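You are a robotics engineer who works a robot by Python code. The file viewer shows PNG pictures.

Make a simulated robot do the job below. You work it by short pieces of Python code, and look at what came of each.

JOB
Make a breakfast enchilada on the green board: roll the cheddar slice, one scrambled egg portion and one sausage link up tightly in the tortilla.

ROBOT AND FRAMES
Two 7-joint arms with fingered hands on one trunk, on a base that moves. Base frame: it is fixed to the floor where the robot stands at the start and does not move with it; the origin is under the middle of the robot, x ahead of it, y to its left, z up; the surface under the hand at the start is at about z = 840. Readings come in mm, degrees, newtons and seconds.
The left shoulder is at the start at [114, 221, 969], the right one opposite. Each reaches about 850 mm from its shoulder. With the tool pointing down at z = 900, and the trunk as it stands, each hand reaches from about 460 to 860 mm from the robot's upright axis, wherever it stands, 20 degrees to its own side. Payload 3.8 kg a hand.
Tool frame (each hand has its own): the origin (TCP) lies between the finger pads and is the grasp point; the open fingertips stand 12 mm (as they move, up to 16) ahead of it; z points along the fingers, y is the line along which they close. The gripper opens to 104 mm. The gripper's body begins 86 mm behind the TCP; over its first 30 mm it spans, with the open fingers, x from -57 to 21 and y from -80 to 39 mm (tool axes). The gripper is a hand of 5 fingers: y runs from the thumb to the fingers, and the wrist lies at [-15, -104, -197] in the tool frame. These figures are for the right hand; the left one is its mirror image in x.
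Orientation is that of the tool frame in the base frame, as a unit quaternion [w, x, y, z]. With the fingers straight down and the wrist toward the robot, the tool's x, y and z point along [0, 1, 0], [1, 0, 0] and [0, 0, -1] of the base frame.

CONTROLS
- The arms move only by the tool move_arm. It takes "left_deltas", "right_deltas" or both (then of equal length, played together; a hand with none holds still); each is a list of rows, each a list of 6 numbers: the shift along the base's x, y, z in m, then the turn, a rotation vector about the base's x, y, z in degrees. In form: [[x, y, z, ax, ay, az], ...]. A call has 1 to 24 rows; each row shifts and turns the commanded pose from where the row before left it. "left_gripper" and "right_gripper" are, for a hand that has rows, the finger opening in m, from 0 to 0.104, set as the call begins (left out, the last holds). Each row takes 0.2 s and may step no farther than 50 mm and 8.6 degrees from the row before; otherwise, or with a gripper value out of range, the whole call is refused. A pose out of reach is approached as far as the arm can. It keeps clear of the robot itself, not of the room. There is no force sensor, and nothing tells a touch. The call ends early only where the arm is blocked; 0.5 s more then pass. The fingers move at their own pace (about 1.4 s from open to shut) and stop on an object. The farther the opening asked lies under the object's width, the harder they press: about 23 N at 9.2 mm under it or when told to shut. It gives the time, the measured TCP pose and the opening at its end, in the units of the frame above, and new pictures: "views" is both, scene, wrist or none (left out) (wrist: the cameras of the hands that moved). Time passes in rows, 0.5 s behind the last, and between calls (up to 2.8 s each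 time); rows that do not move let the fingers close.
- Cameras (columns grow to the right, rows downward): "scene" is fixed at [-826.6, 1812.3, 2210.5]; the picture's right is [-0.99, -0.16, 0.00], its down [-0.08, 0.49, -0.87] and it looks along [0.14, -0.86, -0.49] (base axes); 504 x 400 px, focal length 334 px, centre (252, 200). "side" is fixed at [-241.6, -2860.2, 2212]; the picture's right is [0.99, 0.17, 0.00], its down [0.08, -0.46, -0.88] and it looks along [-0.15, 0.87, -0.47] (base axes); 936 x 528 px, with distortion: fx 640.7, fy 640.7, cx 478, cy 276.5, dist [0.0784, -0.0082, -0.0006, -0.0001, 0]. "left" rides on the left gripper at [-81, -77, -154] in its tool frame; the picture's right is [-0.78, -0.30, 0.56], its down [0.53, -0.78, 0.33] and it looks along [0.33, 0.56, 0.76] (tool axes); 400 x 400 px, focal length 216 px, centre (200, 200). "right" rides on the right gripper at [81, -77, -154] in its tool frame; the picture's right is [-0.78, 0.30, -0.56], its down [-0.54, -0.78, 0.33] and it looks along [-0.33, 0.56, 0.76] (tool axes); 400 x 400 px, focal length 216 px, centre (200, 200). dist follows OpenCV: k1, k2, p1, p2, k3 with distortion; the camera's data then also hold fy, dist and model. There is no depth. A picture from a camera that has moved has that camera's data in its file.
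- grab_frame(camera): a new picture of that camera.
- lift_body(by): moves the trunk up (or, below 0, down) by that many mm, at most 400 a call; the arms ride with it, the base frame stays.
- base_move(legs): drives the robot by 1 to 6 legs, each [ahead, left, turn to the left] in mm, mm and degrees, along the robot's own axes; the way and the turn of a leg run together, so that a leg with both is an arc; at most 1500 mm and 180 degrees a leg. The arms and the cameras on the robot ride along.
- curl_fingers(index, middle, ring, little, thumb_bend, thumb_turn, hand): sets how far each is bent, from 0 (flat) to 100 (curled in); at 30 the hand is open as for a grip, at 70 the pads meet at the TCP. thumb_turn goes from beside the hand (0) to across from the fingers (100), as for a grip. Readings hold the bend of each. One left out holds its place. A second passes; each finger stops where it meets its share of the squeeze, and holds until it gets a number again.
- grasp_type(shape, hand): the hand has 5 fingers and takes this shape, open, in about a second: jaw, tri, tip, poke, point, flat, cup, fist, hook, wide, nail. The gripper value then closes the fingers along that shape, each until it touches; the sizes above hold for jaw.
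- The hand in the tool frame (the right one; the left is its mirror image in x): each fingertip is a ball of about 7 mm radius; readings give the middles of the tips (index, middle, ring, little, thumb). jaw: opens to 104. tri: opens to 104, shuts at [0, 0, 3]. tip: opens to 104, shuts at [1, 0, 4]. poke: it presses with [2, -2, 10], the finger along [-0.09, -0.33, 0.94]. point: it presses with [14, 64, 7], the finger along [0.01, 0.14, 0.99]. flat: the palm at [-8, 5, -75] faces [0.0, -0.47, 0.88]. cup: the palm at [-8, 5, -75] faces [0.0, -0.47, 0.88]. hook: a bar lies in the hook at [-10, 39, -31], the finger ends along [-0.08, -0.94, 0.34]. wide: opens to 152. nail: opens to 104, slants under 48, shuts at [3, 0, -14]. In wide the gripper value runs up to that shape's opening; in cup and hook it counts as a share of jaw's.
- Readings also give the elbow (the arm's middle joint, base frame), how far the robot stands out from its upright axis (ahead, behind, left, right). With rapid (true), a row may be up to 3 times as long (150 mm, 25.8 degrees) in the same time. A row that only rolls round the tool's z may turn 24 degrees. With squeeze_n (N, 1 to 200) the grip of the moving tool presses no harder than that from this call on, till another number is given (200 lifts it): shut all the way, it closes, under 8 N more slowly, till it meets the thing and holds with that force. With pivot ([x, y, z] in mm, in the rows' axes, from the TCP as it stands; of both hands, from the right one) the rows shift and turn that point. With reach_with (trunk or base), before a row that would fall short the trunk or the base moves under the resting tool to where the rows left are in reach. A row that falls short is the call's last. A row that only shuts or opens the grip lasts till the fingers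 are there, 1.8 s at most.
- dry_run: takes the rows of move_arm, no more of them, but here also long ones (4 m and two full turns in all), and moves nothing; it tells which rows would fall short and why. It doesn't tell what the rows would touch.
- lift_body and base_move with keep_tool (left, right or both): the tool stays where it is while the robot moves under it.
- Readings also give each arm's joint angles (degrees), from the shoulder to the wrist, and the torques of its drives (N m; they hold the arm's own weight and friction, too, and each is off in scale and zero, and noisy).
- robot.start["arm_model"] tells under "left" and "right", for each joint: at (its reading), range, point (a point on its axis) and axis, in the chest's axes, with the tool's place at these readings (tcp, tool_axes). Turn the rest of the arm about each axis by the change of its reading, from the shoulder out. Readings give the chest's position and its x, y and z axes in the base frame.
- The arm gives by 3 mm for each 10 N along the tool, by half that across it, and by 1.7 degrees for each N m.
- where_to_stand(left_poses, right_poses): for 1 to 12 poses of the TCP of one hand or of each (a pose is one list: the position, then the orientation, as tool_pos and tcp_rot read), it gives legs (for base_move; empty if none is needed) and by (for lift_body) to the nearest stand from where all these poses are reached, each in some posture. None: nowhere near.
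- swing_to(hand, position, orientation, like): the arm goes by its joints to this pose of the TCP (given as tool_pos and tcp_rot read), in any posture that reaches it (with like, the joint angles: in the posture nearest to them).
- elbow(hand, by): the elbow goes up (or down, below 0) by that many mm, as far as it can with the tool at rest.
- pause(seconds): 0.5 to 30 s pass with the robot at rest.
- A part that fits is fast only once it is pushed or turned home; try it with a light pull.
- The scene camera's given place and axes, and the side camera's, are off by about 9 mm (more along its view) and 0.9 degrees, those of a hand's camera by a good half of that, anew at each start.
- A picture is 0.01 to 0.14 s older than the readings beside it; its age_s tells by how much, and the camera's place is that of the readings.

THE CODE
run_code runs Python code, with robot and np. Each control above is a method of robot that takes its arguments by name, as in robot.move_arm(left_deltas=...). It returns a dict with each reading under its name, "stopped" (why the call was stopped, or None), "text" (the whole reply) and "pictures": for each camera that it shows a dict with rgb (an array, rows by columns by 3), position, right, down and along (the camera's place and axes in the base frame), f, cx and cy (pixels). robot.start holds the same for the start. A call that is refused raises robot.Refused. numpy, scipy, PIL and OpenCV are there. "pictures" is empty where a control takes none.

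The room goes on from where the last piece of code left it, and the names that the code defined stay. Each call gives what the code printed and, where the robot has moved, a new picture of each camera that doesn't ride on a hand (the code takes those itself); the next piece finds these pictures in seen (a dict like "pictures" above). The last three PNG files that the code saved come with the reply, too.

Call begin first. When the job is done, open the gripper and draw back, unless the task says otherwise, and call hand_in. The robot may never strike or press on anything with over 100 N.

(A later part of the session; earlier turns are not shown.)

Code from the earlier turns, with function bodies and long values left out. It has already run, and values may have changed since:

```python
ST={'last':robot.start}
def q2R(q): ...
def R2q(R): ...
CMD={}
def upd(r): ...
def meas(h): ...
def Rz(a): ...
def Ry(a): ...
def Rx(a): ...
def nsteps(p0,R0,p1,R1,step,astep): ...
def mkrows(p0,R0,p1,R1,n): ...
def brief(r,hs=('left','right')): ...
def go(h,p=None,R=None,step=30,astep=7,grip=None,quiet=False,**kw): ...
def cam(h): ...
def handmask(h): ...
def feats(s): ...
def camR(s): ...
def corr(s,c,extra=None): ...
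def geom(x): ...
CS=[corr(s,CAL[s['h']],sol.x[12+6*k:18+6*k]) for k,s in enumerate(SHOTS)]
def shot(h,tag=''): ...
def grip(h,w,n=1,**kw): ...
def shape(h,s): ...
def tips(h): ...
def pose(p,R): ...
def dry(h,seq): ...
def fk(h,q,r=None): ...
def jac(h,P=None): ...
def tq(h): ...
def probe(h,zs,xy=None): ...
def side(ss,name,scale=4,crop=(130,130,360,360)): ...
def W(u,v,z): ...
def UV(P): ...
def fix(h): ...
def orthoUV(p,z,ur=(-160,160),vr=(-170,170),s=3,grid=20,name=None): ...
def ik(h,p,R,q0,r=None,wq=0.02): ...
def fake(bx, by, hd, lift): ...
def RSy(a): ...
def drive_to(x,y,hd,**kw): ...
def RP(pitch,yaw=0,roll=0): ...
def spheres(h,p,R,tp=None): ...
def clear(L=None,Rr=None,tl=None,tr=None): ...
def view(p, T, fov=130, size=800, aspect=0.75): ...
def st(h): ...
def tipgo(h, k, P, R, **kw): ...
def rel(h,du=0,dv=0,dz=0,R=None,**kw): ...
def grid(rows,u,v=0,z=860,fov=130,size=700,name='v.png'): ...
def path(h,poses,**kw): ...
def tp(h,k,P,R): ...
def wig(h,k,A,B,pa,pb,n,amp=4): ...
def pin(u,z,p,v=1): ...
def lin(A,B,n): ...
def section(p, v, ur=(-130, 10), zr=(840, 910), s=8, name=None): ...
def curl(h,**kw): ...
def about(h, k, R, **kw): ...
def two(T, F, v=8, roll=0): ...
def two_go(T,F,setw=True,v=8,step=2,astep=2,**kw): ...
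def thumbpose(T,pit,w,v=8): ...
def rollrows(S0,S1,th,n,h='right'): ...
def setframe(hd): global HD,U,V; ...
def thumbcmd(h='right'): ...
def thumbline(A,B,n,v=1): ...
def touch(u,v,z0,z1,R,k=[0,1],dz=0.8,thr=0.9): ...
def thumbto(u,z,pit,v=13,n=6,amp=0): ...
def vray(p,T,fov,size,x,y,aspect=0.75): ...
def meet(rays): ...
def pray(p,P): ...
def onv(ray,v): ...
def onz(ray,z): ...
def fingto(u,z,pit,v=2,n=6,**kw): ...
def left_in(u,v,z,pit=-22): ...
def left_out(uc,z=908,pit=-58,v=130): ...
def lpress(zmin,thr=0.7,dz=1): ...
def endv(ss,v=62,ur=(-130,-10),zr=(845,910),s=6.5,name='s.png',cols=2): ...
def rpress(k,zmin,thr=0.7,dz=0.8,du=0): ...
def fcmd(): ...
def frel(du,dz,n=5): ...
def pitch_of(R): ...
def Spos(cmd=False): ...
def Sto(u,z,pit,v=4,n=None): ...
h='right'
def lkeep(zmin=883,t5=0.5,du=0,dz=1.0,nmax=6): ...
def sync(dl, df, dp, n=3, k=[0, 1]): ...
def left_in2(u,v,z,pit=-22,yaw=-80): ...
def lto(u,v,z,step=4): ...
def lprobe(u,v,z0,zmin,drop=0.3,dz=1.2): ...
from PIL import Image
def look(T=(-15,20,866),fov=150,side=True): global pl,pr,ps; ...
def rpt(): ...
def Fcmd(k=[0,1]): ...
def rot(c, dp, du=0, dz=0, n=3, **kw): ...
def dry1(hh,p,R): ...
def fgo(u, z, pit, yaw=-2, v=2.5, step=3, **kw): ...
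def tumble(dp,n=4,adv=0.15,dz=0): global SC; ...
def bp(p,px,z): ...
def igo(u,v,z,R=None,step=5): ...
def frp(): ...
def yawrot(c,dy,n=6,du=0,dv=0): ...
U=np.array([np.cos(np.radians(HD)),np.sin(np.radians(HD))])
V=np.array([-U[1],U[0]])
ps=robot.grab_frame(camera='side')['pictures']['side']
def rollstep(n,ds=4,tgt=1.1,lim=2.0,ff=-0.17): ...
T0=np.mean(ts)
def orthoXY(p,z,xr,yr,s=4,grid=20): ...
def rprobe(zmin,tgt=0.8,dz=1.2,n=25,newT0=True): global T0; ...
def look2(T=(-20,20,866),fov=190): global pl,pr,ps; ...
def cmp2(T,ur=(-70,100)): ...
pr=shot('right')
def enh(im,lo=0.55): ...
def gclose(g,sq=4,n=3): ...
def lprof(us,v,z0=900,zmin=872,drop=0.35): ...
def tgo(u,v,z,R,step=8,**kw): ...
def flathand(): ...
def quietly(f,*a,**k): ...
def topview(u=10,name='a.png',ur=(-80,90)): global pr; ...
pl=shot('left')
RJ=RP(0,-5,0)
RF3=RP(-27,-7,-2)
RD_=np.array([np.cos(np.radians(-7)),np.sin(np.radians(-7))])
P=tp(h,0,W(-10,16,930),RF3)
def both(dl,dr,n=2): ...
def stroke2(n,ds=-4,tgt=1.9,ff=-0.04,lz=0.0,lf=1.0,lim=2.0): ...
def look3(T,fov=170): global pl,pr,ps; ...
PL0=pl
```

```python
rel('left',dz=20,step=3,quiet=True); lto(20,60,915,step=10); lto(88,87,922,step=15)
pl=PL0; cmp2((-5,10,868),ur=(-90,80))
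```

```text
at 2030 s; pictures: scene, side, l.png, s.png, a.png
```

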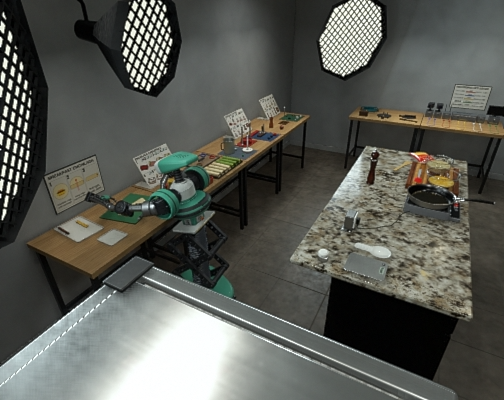

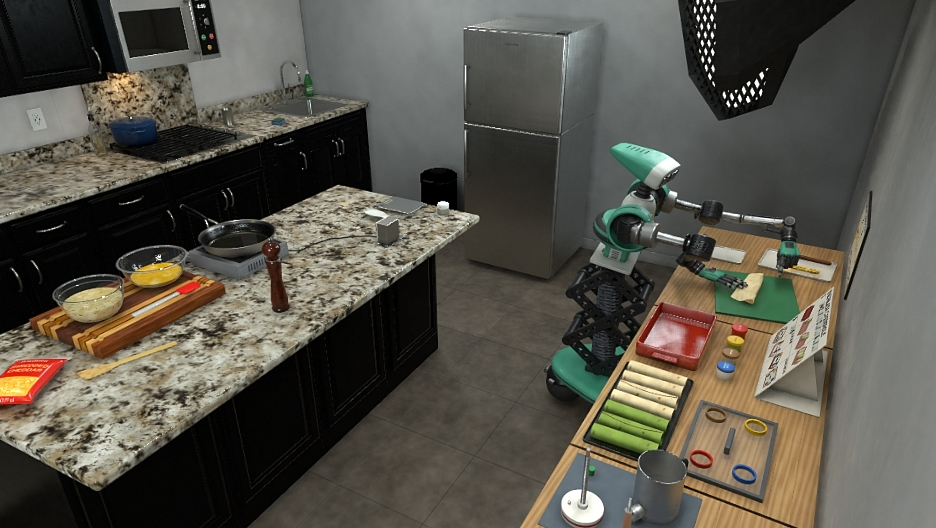

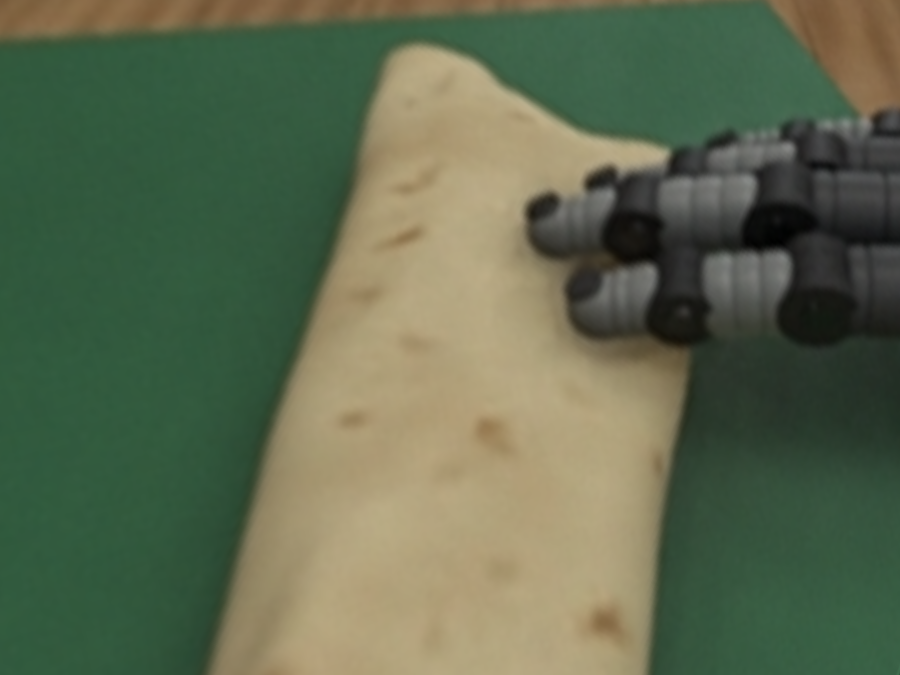

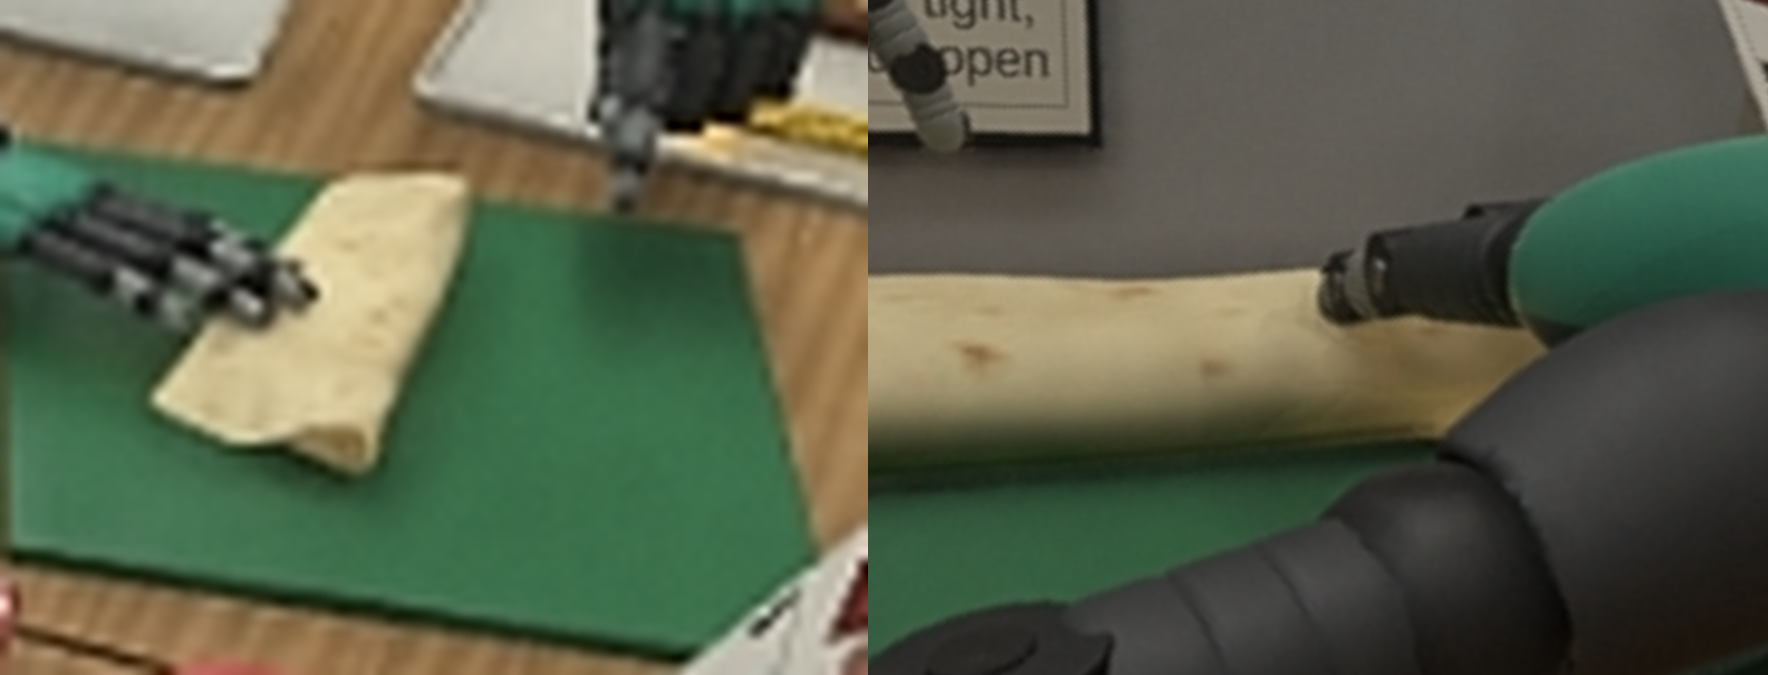

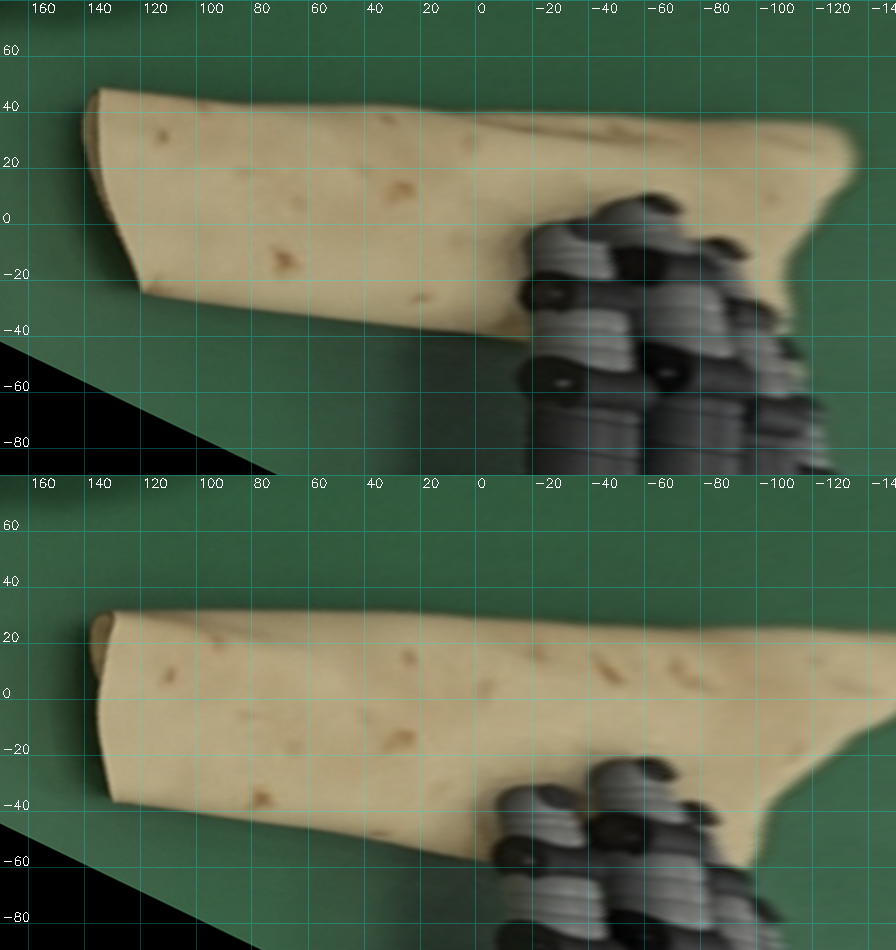

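```python
lto(20,45,908,step=12); lto(15,32,898,step=5)
quietly(lprobe,15,32,896,876,drop=0.55); rpt()
rel(h,dz=12,step=2,quiet=True); rel(h,dz=8,step=4,quiet=True); rpt()
igo(-22,16,895,RF3,step=6); quietly(rprobe,874,1.7,dz=1.4); rpt()
rel('left',dz=4,step=2,quiet=True); rpt()
stroke2(8); look3((-20,20,868))
```

```text
15 [(15.5, 894.3, -0.05), (16.4, 893.5, -0.17), (16.1, 892.9, -0.03), (16.9, 891.6, -0.07), (16.9, 891.5, -0.1), (16.0, 889.8, -0.08), (17.7, 888.6, -0.08), (18.2, 887.0, -0.05), (17.1, 886.5, 0.0), (17.6, 884.2, 0.02), (17.9, 884.2, 0.02), (16.3, 883.5, 0.1), (17.2, 881.2, 0.28), (18.1, 883.4, 0.31), (18.6, 881.6, 0.57)]
R [[-36.4, 20.9, 883.1], [-29.1, -4.4, 886.5], [-178.6, 135.9, 868.3]] -27.9 9.0 [1.94, 0.72, 0.47, -0.04] 0.0 0.0 0.0 | L [ 18.6  30.  881.6] 0.15
R [[-37.1, 17.8, 895.4], [-29.1, -6.8, 894.2], [-178.9, 133.7, 887.3]] -26.7 13.2 [0.69, -0.73, -0.82, 0.01] 1.0 1.0 0.0 | L [ 19.6  30.1 881.4] 0.17
[-24.3  18.4 885.8] 879.4 1.6 [0.79, -0.05] L [ 17.1  29.6 881.2] 0.31
[-22.   17.3 886.3] 879.4 1.84 [0.92, -0.02] L [ 17.   29.7 881.2] 0.29
R [[-22.0, 17.3, 886.3], [-13.5, -7.5, 886.1], [-163.9, 132.8, 867.1]] -28.5 7.79 [1.01, 1.06, 0.92, -0.02] 0.0 0.0 0.0 | L [ 17.   29.7 881.2] 0.29
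R [[-22.0, 17.3, 886.1], [-13.5, -7.5, 885.9], [-163.9, 132.8, 866.9]] -28.5 8.68 [1.17, 1.15, 0.94, -0.08] 0.0 0.0 0.0 | L [ 16.8  30.7 881.4] 0.39
R [-24.5  16.8 885.9] 2.12 1.38 L [ 13.5  31.  882.8] 0.67
R [-27.5  18.3 885.6] 1.91 1.02 L [  9.1  32.9 883. ] 0.71
R [-31.9  16.5 885.1] 1.8 0.9 L [  5.9  33.2 884.5] 0.76
R [-36.6  16.5 883.6] 2.06 1.22 L [  1.1  31.  884.7] 0.65
R [-41.5  16.6 884.5] 1.9 1.01 L [ -1.9  31.6 884.1] 0.41
R [-42.5  17.6 885. ] 1.84 1.05 L [ -4.4  33.6 885.3] 0.57
R [-47.8  18.2 885.4] 1.88 0.94 L [ -8.8  35.1 884.5] 0.43
R [-51.4  20.  885.2] 1.63 0.79 L [-14.3  34.1 884.6] 0.37
at 2063 s; pictures: scene, side, l.png, s.png
```

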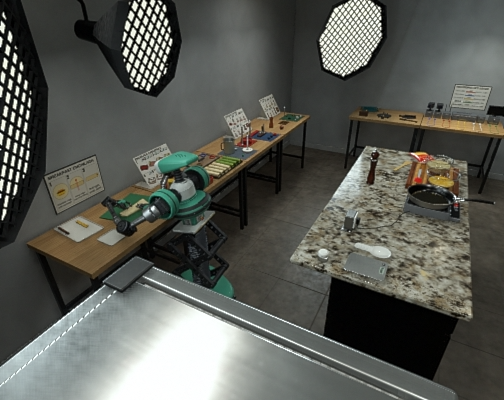

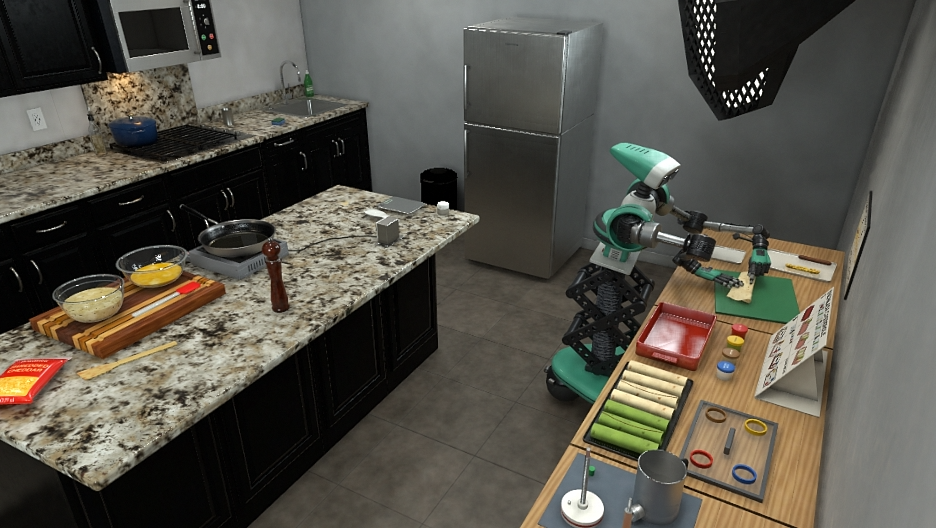

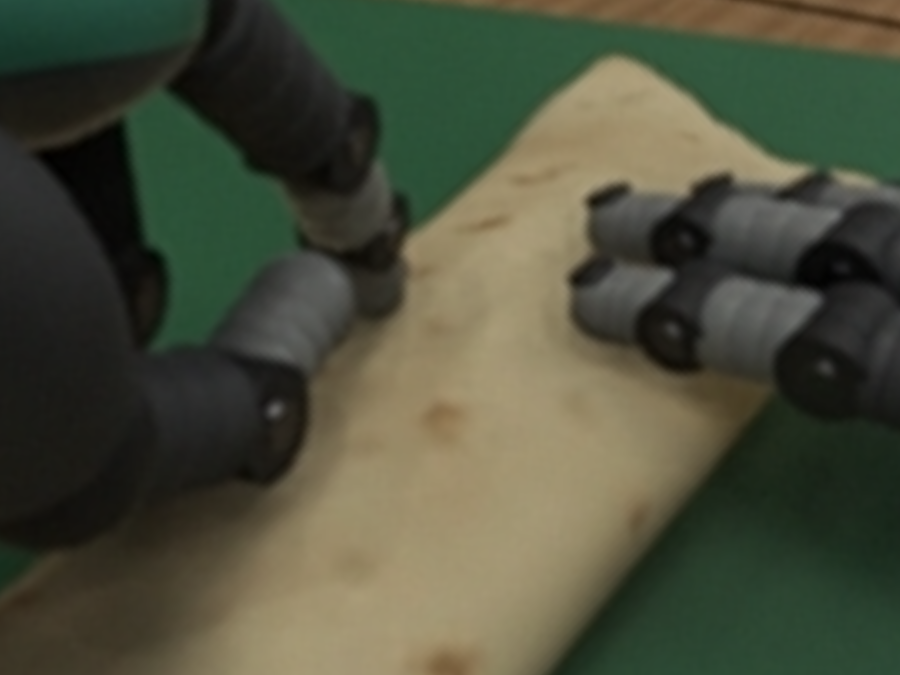

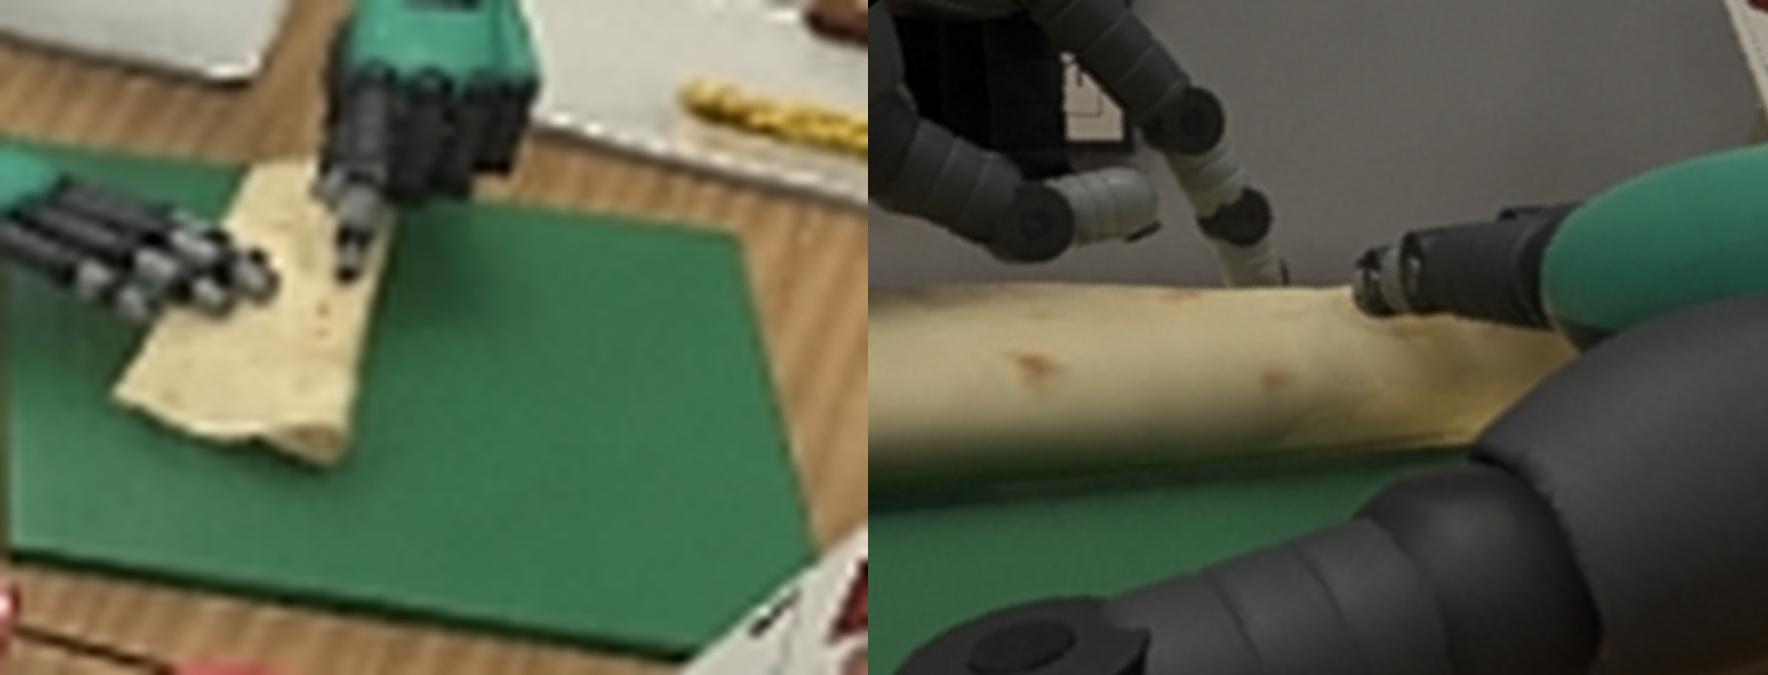

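```python
PL0=[d for d in CS if d['h']=='left'][-2]
rel('left',dz=20,step=3,quiet=True); lto(20,60,915,step=10); lto(135,70,900,step=15)
pl=PL0; cmp2((-15,10,868),ur=(-110,60)); print(UV(pl['position']))
```

```text
[  -8.43682099  220.98578952 1017.27718807]
at 2068 s; pictures: scene, side, l.png, s.png, a.png
```

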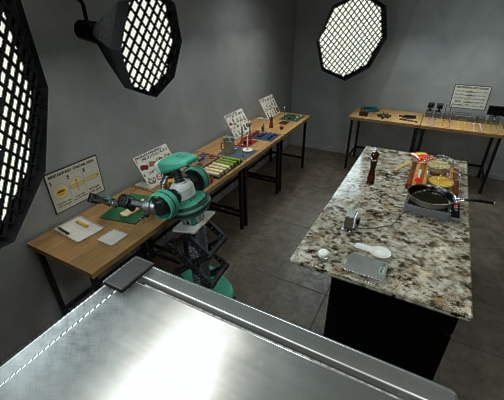

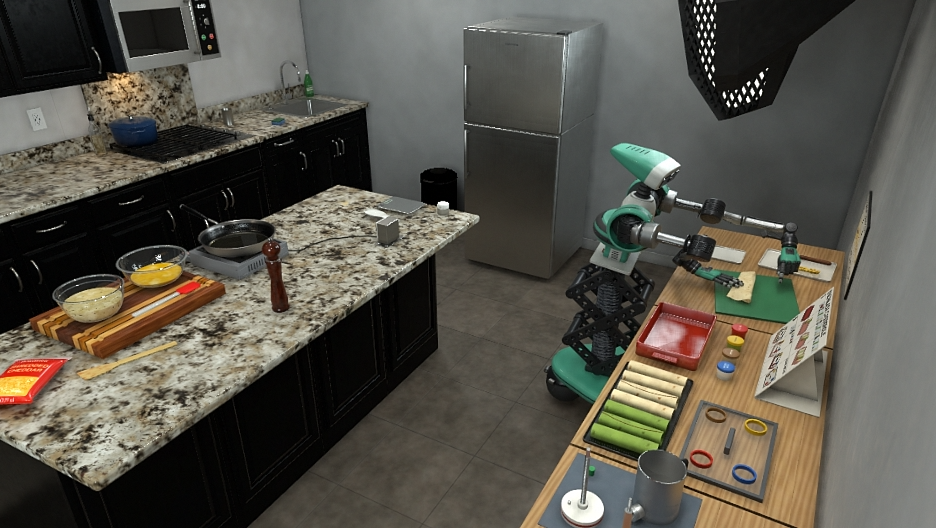

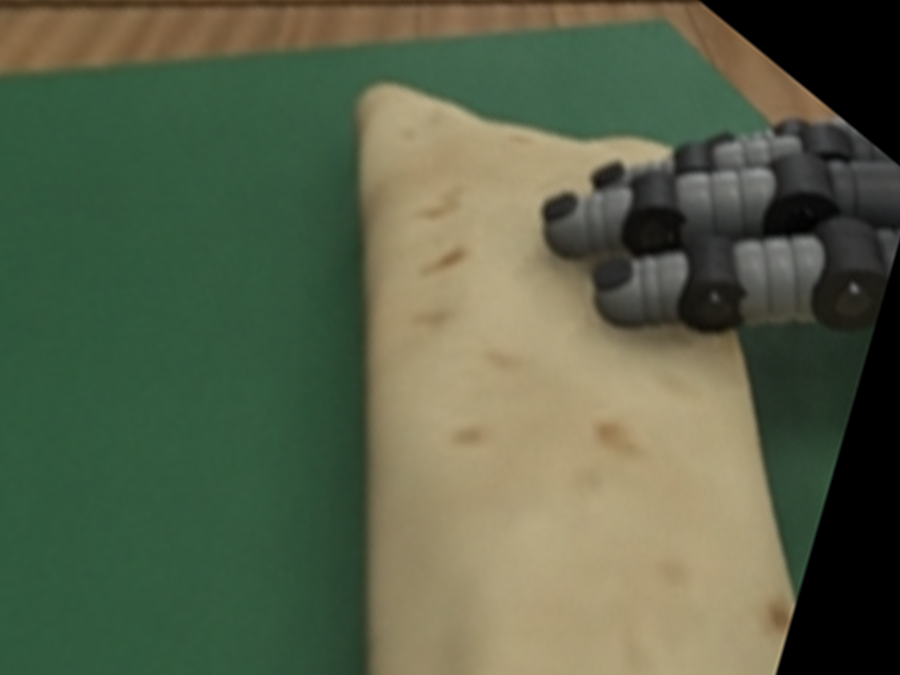

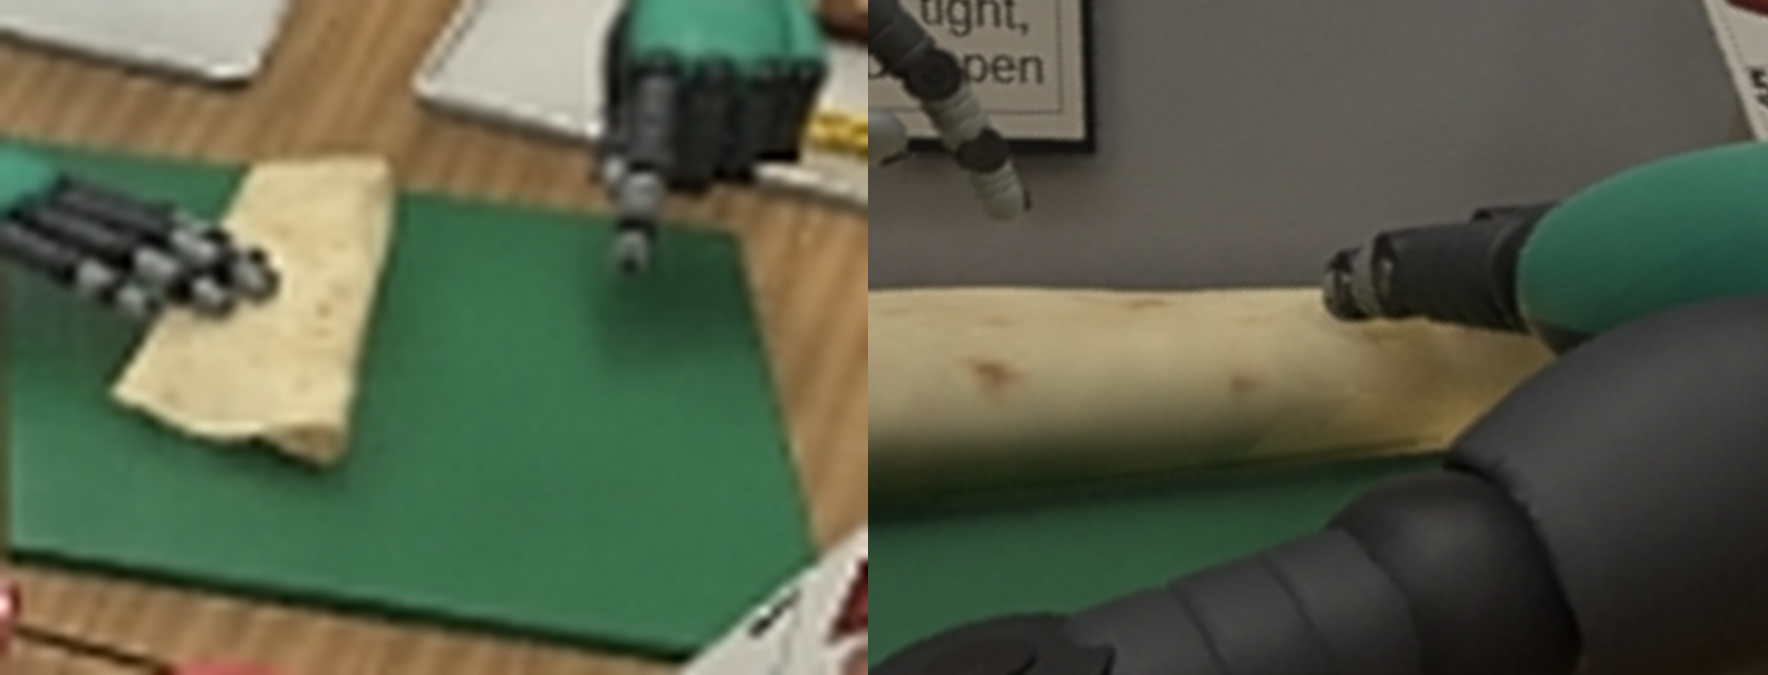

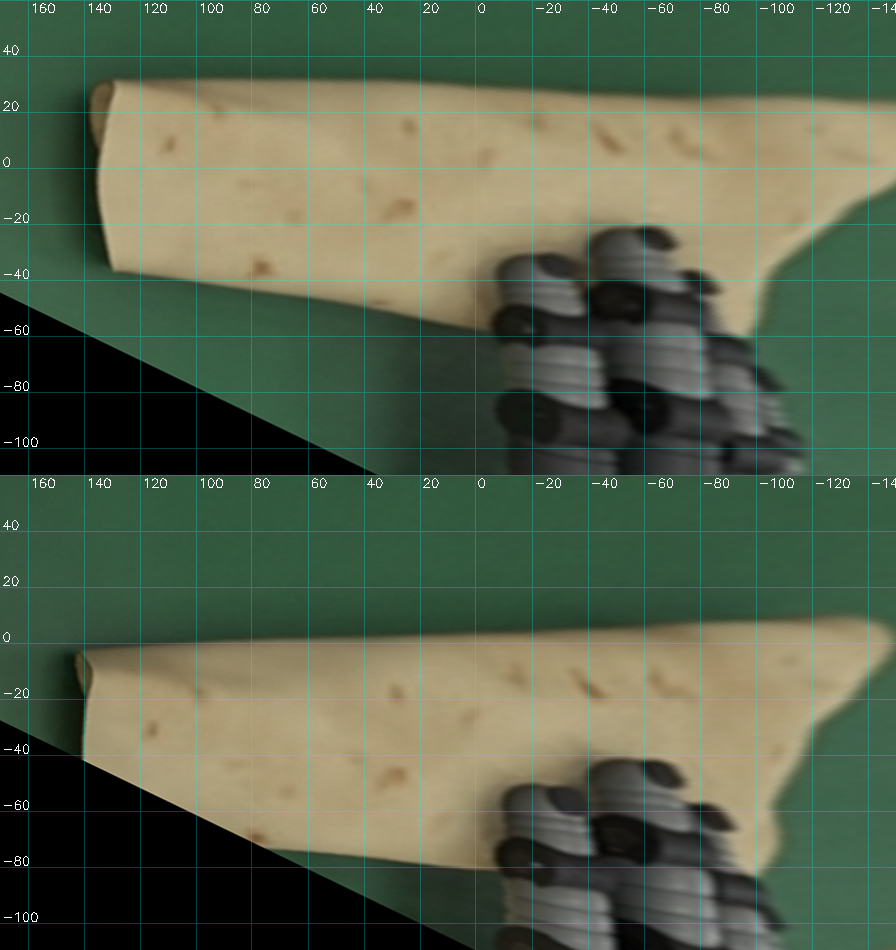

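```python
lto(0,50,908,step=12); lto(-12,34,896,step=5)
quietly(lprobe,-12,34,892,876,drop=0.55); rpt()
rel(h,dz=12,step=2,quiet=True); rel(h,dz=8,step=4,quiet=True)
RF3=RP(-27,-3,-2); RD_=np.array([np.cos(np.radians(-3)),np.sin(np.radians(-3))])
igo(-46,18,895,RF3,step=6); quietly(rprobe,874,1.9,dz=1.4); rpt()
rel('left',dz=20,step=3,quiet=True); lto(20,60,915,step=10); lto(88,70,905,step=15)
look2(T=(-30,10,868))
rollstep(5,ds=-4,tgt=2.1,ff=0.0); cmp2((-35,10,870),ur=(-120,50))
```

```text
-12 [(-10.3, 891.3, -0.08), (-10.4, 889.5, -0.07), (-11.3, 888.2, -0.09), (-10.5, 886.7, -0.05), (-8.6, 885.8, -0.03), (-10.0, 885.9, -0.05), (-10.0, 885.3, 0.03), (-9.3, 882.0, 0.28), (-9.8, 882.7, 0.49), (-9.1, 881.9, 0.71)]
R [[-52.0, 21.2, 884.8], [-42.4, -3.0, 885.8], [-193.7, 137.3, 867.5]] -27.9 7.75 [2.44, 0.93, 0.94, -0.08] 0.0 0.0 0.0 | L [ -9.1  33.5 881.9] -0.04
[-48.5  16.1 885.8] 879.4 1.69 [0.9, -0.06] L [ -8.6  33.4 883.1] -0.03
[-48.4  16.2 885.1] 878.1 2.03 [1.02, -0.04] L [ -8.7  33.4 883.1] -0.01
R [[-48.4, 16.2, 885.1], [-39.4, -6.7, 885.8], [-198.3, 123.1, 865.8]] -28.8 7.22 [1.16, 1.2, 1.02, -0.04] 0.0 0.0 0.0 | L [ -8.7  33.4 883.1] -0.01
[-48.1  15.9 884.4] cmdz 878.1 d5 2.29 [1.27, -0.08] -28.7
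[-54.   16.  884.2] cmdz 878.5 d5 2.15 [1.2, -0.08] -28.4
[-58.8  15.3 884.5] cmdz 878.6 d5 1.98 [1.03, -0.07] -28.5
[-61.4  17.4 885.1] cmdz 878.4 d5 1.62 [0.82, -0.08] -28.3
[-67.2  16.3 882.3] cmdz 876.9 d5 1.37 [0.84, -0.13] -28.4
at 2101 s; pictures: scene, side, l.png, s.png, a.png
```

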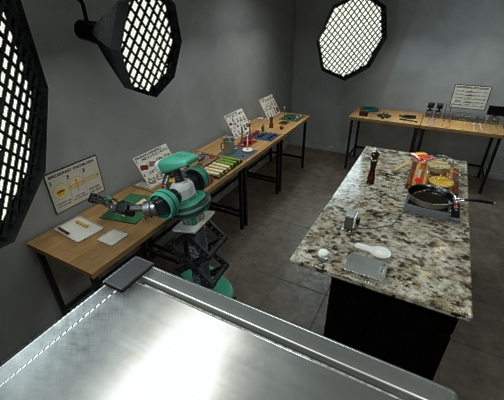

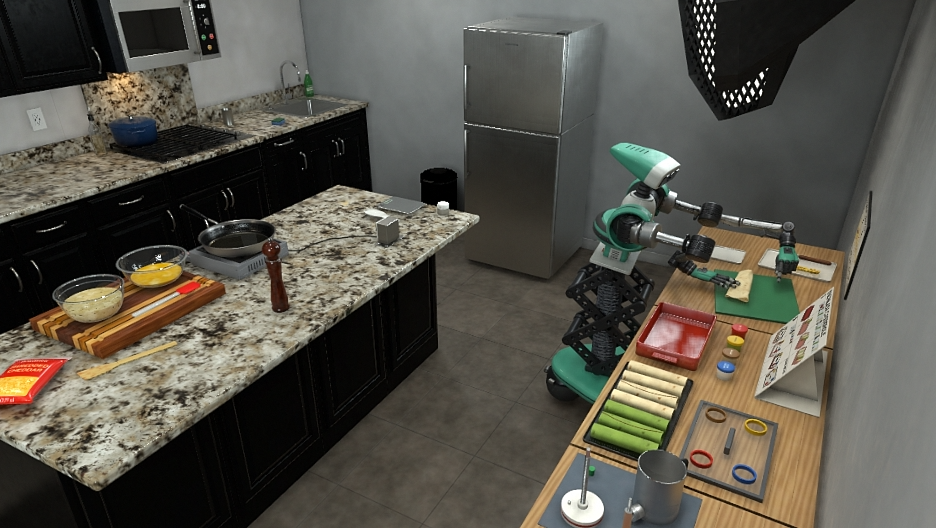

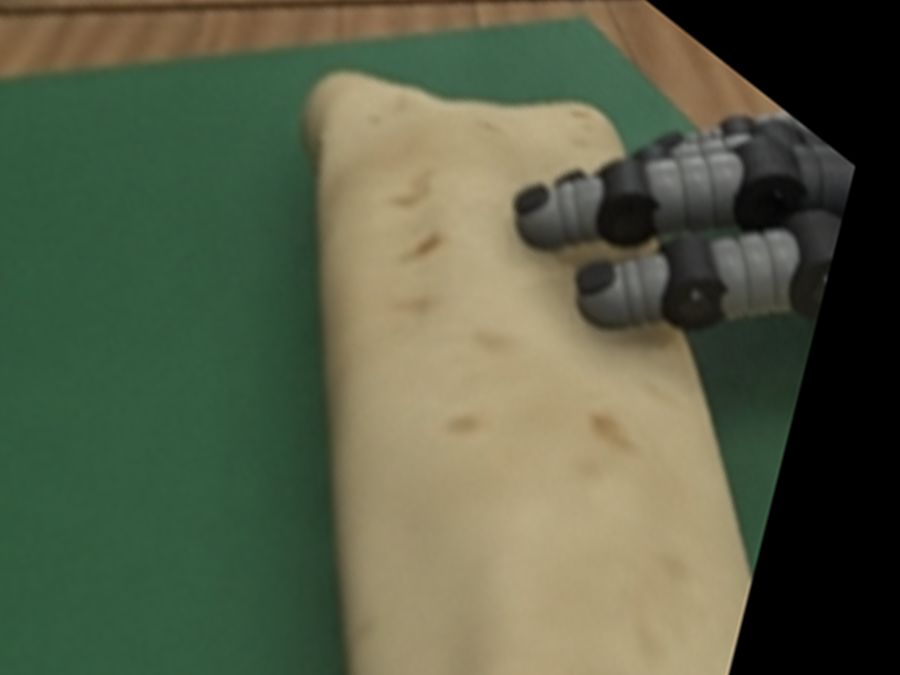

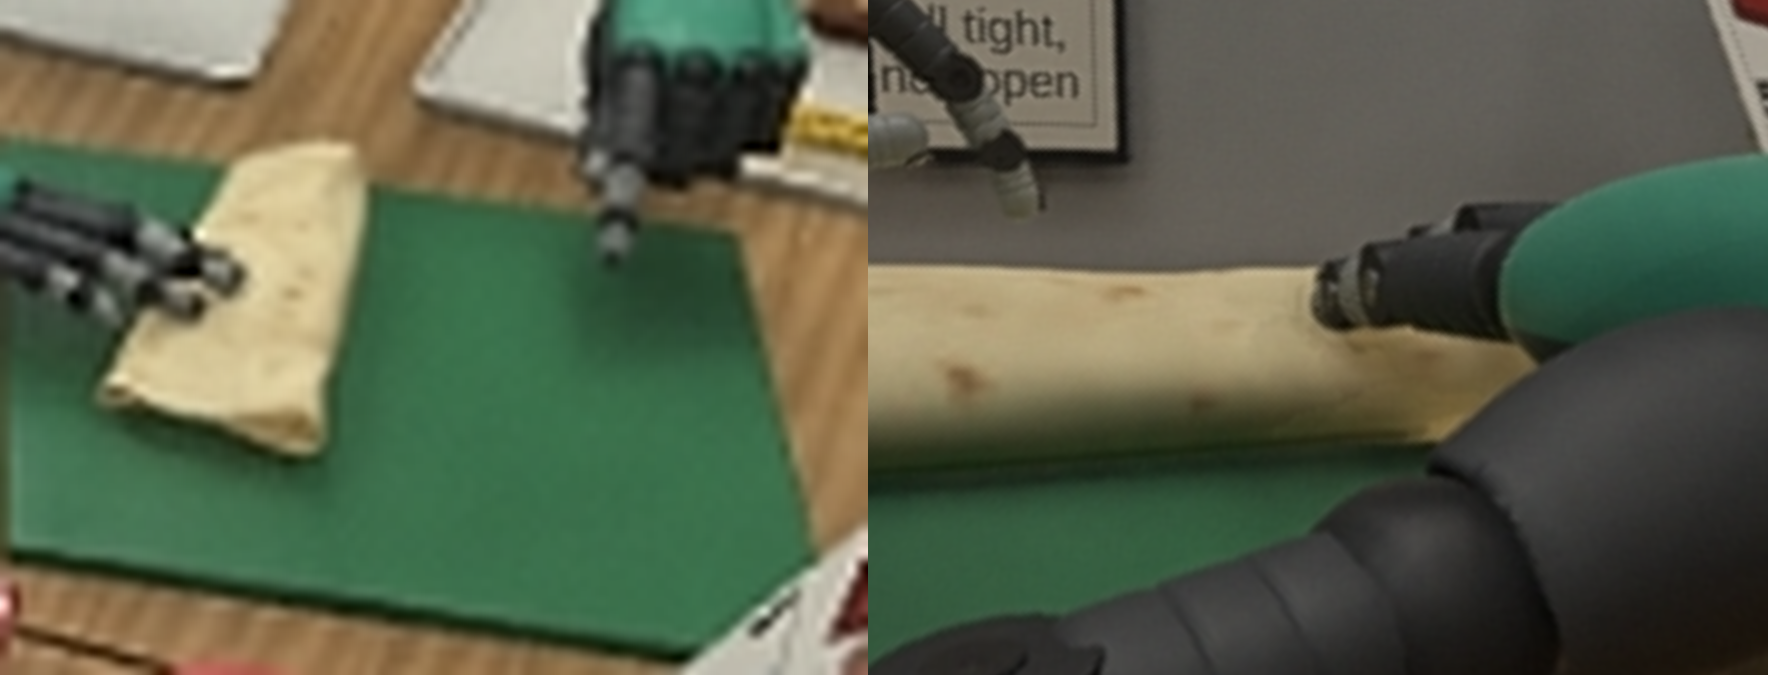

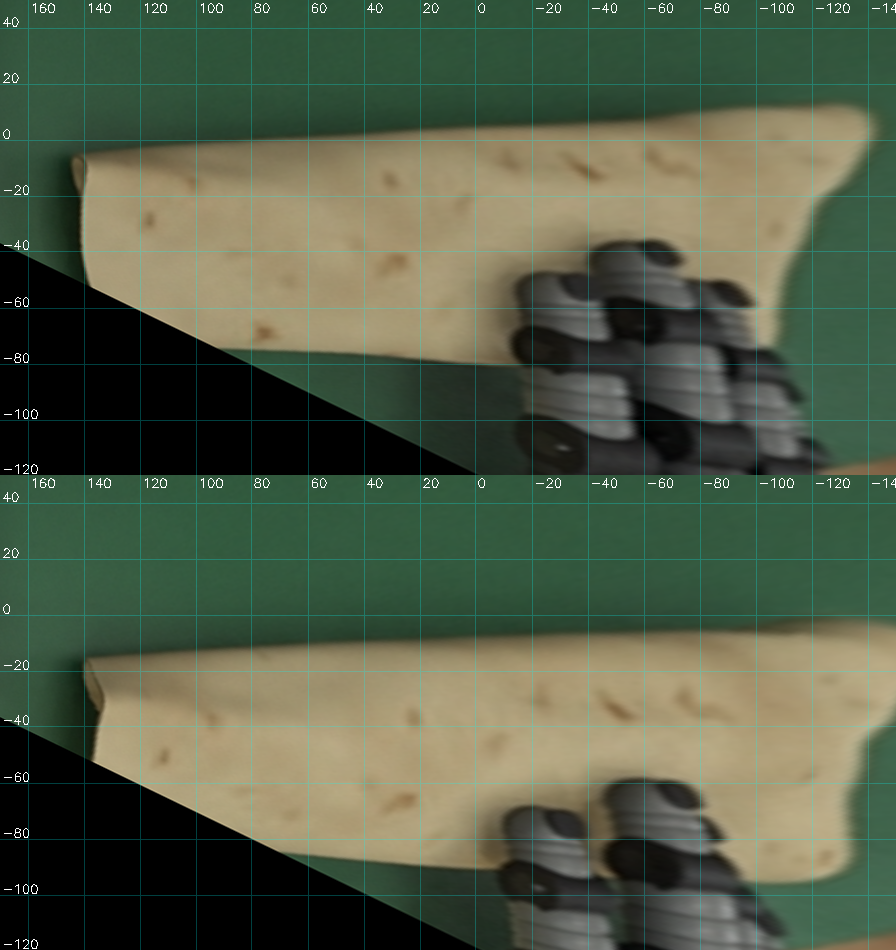

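```python
def vray(p,T,fov,size,x,y,aspect=0.75):
    T=W(*T); o=np.array(p['position']); a=T-o; a/=np.linalg.norm(a)
    rt=np.cross(a,[0,0,1]); rt/=np.linalg.norm(rt); dn=np.cross(a,rt)
    P=T+(x-size/2)*fov/size*rt+(y-size*aspect/2)*fov/size*dn; d=P-o; return o,d/np.linalg.norm(d)
def oray(p,u,v,z=856):
    o=np.array(p['position']); d=W(u,v,z)-o; return o,d/np.linalg.norm(d)
def tri2(r1,r2):
    A=np.zeros((3,3));b=np.zeros(3)
    for o,d in (r1,r2): M=np.eye(3)-np.outer(d,d); A+=M; b+=M@o
    X=np.linalg.solve(A,b); e=np.linalg.norm(np.cross(X-r1[0],r1[1])); return np.round(UV(X),1),round(e,1)
Tt=(-35,10,870)
print('C',tri2(vray(pr,Tt,220,900,257,292),oray(pl,-67,27)))
def atv(r,v):
    o,d=r; O=UV(o); D=UV(o+d)-O; t=(v-O[1])/D[1]; return np.round(O+t*D,1)
def atu(r,u):
    o,d=r; O=UV(o); D=UV(o+d)-O; t=(u-O[0])/D[0]; return np.round(O+t*D,1)
print('A',[atu(vray(pr,Tt,220,900,332,402),u) for u in(-88,-84,-80)])
print('B',[atu(vray(pr,Tt,220,900,97,378),u) for u in(-84,-80,-76)])
print('top',[atu(vray(pr,Tt,220,900,330,272),u) for u in(-40,-30,-20)])
print('bottom',[atu(vray(pr,Tt,220,900,330,455),u) for u in(-84,-78,-72)])
print(UV(pl['position']),UV(pr['position']))
lto(95,30,890,step=10); pl=shot('left'); print(UV(pl['position']),UV(tips('left'))[0])
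Image.fromarray(view(pl,W(-20,20,866),fov=170,size=900)).save('l.png')
```

```text
C (array([-58.2,  61.5, 885.1]), np.float64(0.2))
A [array([-88. ,  54.1, 866.8]), array([-84.,  53., 866.]), array([-80. ,  51.9, 865.2])]
B [array([-84. ,  95.1, 873.2]), array([-80. ,  94.9, 872.6]), array([-76. ,  94.7, 871.9])]
top [array([-40. ,  41.3, 887.2]), array([-30. ,  38.6, 886.5]), array([-20. ,  35.9, 885.7])]
bottom [array([-84. ,  53.6, 855.8]), array([-78. ,  52. , 854.2]), array([-72. ,  50.4, 852.7])]
[ -17.6216824   219.79636016 1019.98035894] [-280.26494308  105.46393525  905.62156042]
[  -9.56976923  184.66117324 1004.67956511] [ 94.6406896   31.73897471 889.51268488]
at 2103 s; pictures: scene, side, l.png
```

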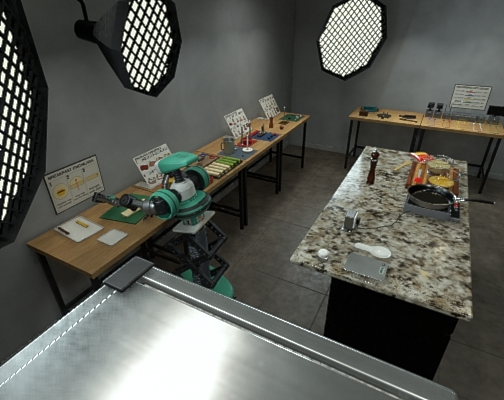

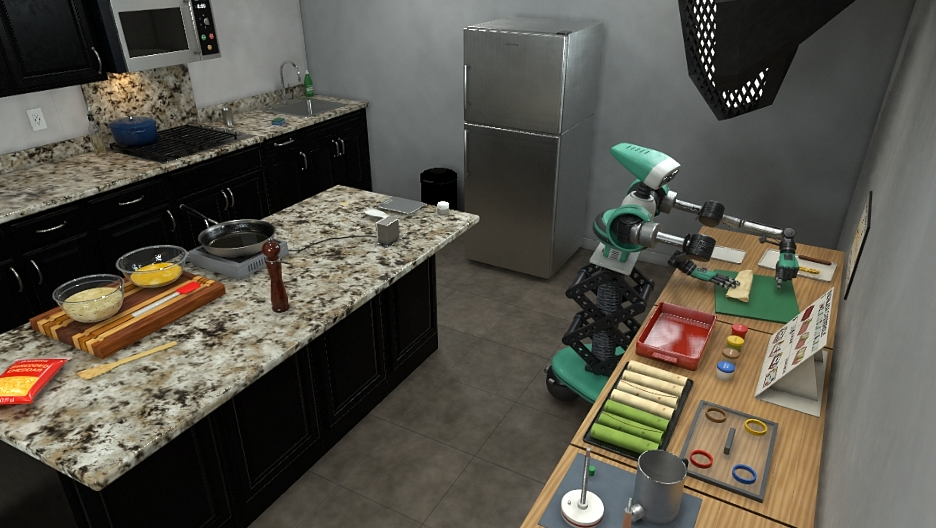

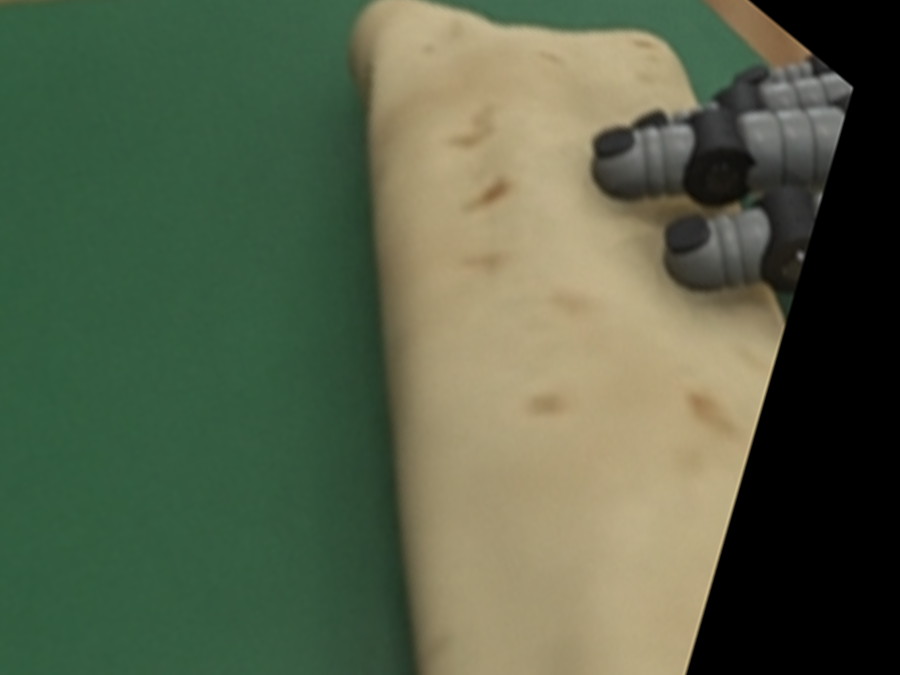

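```python
lto(90,80,915,step=12)
for i in range(4): rel(h,dz=4,du=1.5,step=1.5,quiet=True)
rel(h,dz=70,du=20,step=10,quiet=True)
upd(robot.move_arm(right_deltas=[[0]*6],squeeze_n=25))
fix(h); go(h,W(-40,12,965),RP(10,-2,0),step=20,astep=5,quiet=True); shape(h,'jaw')
cmp2((-35,10,870),ur=(-120,50))
for pit,p in ((10,W(-40,12,872)),(-20,W(-50,12,880)),(-45,W(-62,12,885)),(-52,W(-66,12,886))):
    R=RP(pit,-2,0); print(pit,dry1(h,p,R)[:60],np.round(UV(p+R.apply([-15,-104,-197]))),np.round(UV(p+R.apply([81,-77,-154]))),clear(Rr=(p,R)))
```

```text
10 every row is in reach right fingertips at the last pose, as  [-1.090e+02 -1.000e+00  1.084e+03] [ -86.   95. 1037.] (180, 0, 4, 892, 849)
-20 every row is in reach right fingertips at the last pose, as  [-216.    3. 1030.] [-172.   97.  998.] (200, 0, 0, 892, 846)
-45 every row is in reach right fingertips at the last pose, as  [-275.    4.  951.] [-222.   99.  939.] (223, 32, 0, 892, 829)
-52 every row is in reach right fingertips at the last pose, as  [-286.    5.  925.] [-232.   99.  920.] (231, 32, 0, 892, 825)
at 2114 s; pictures: scene, side, l.png, s.png, a.png
```

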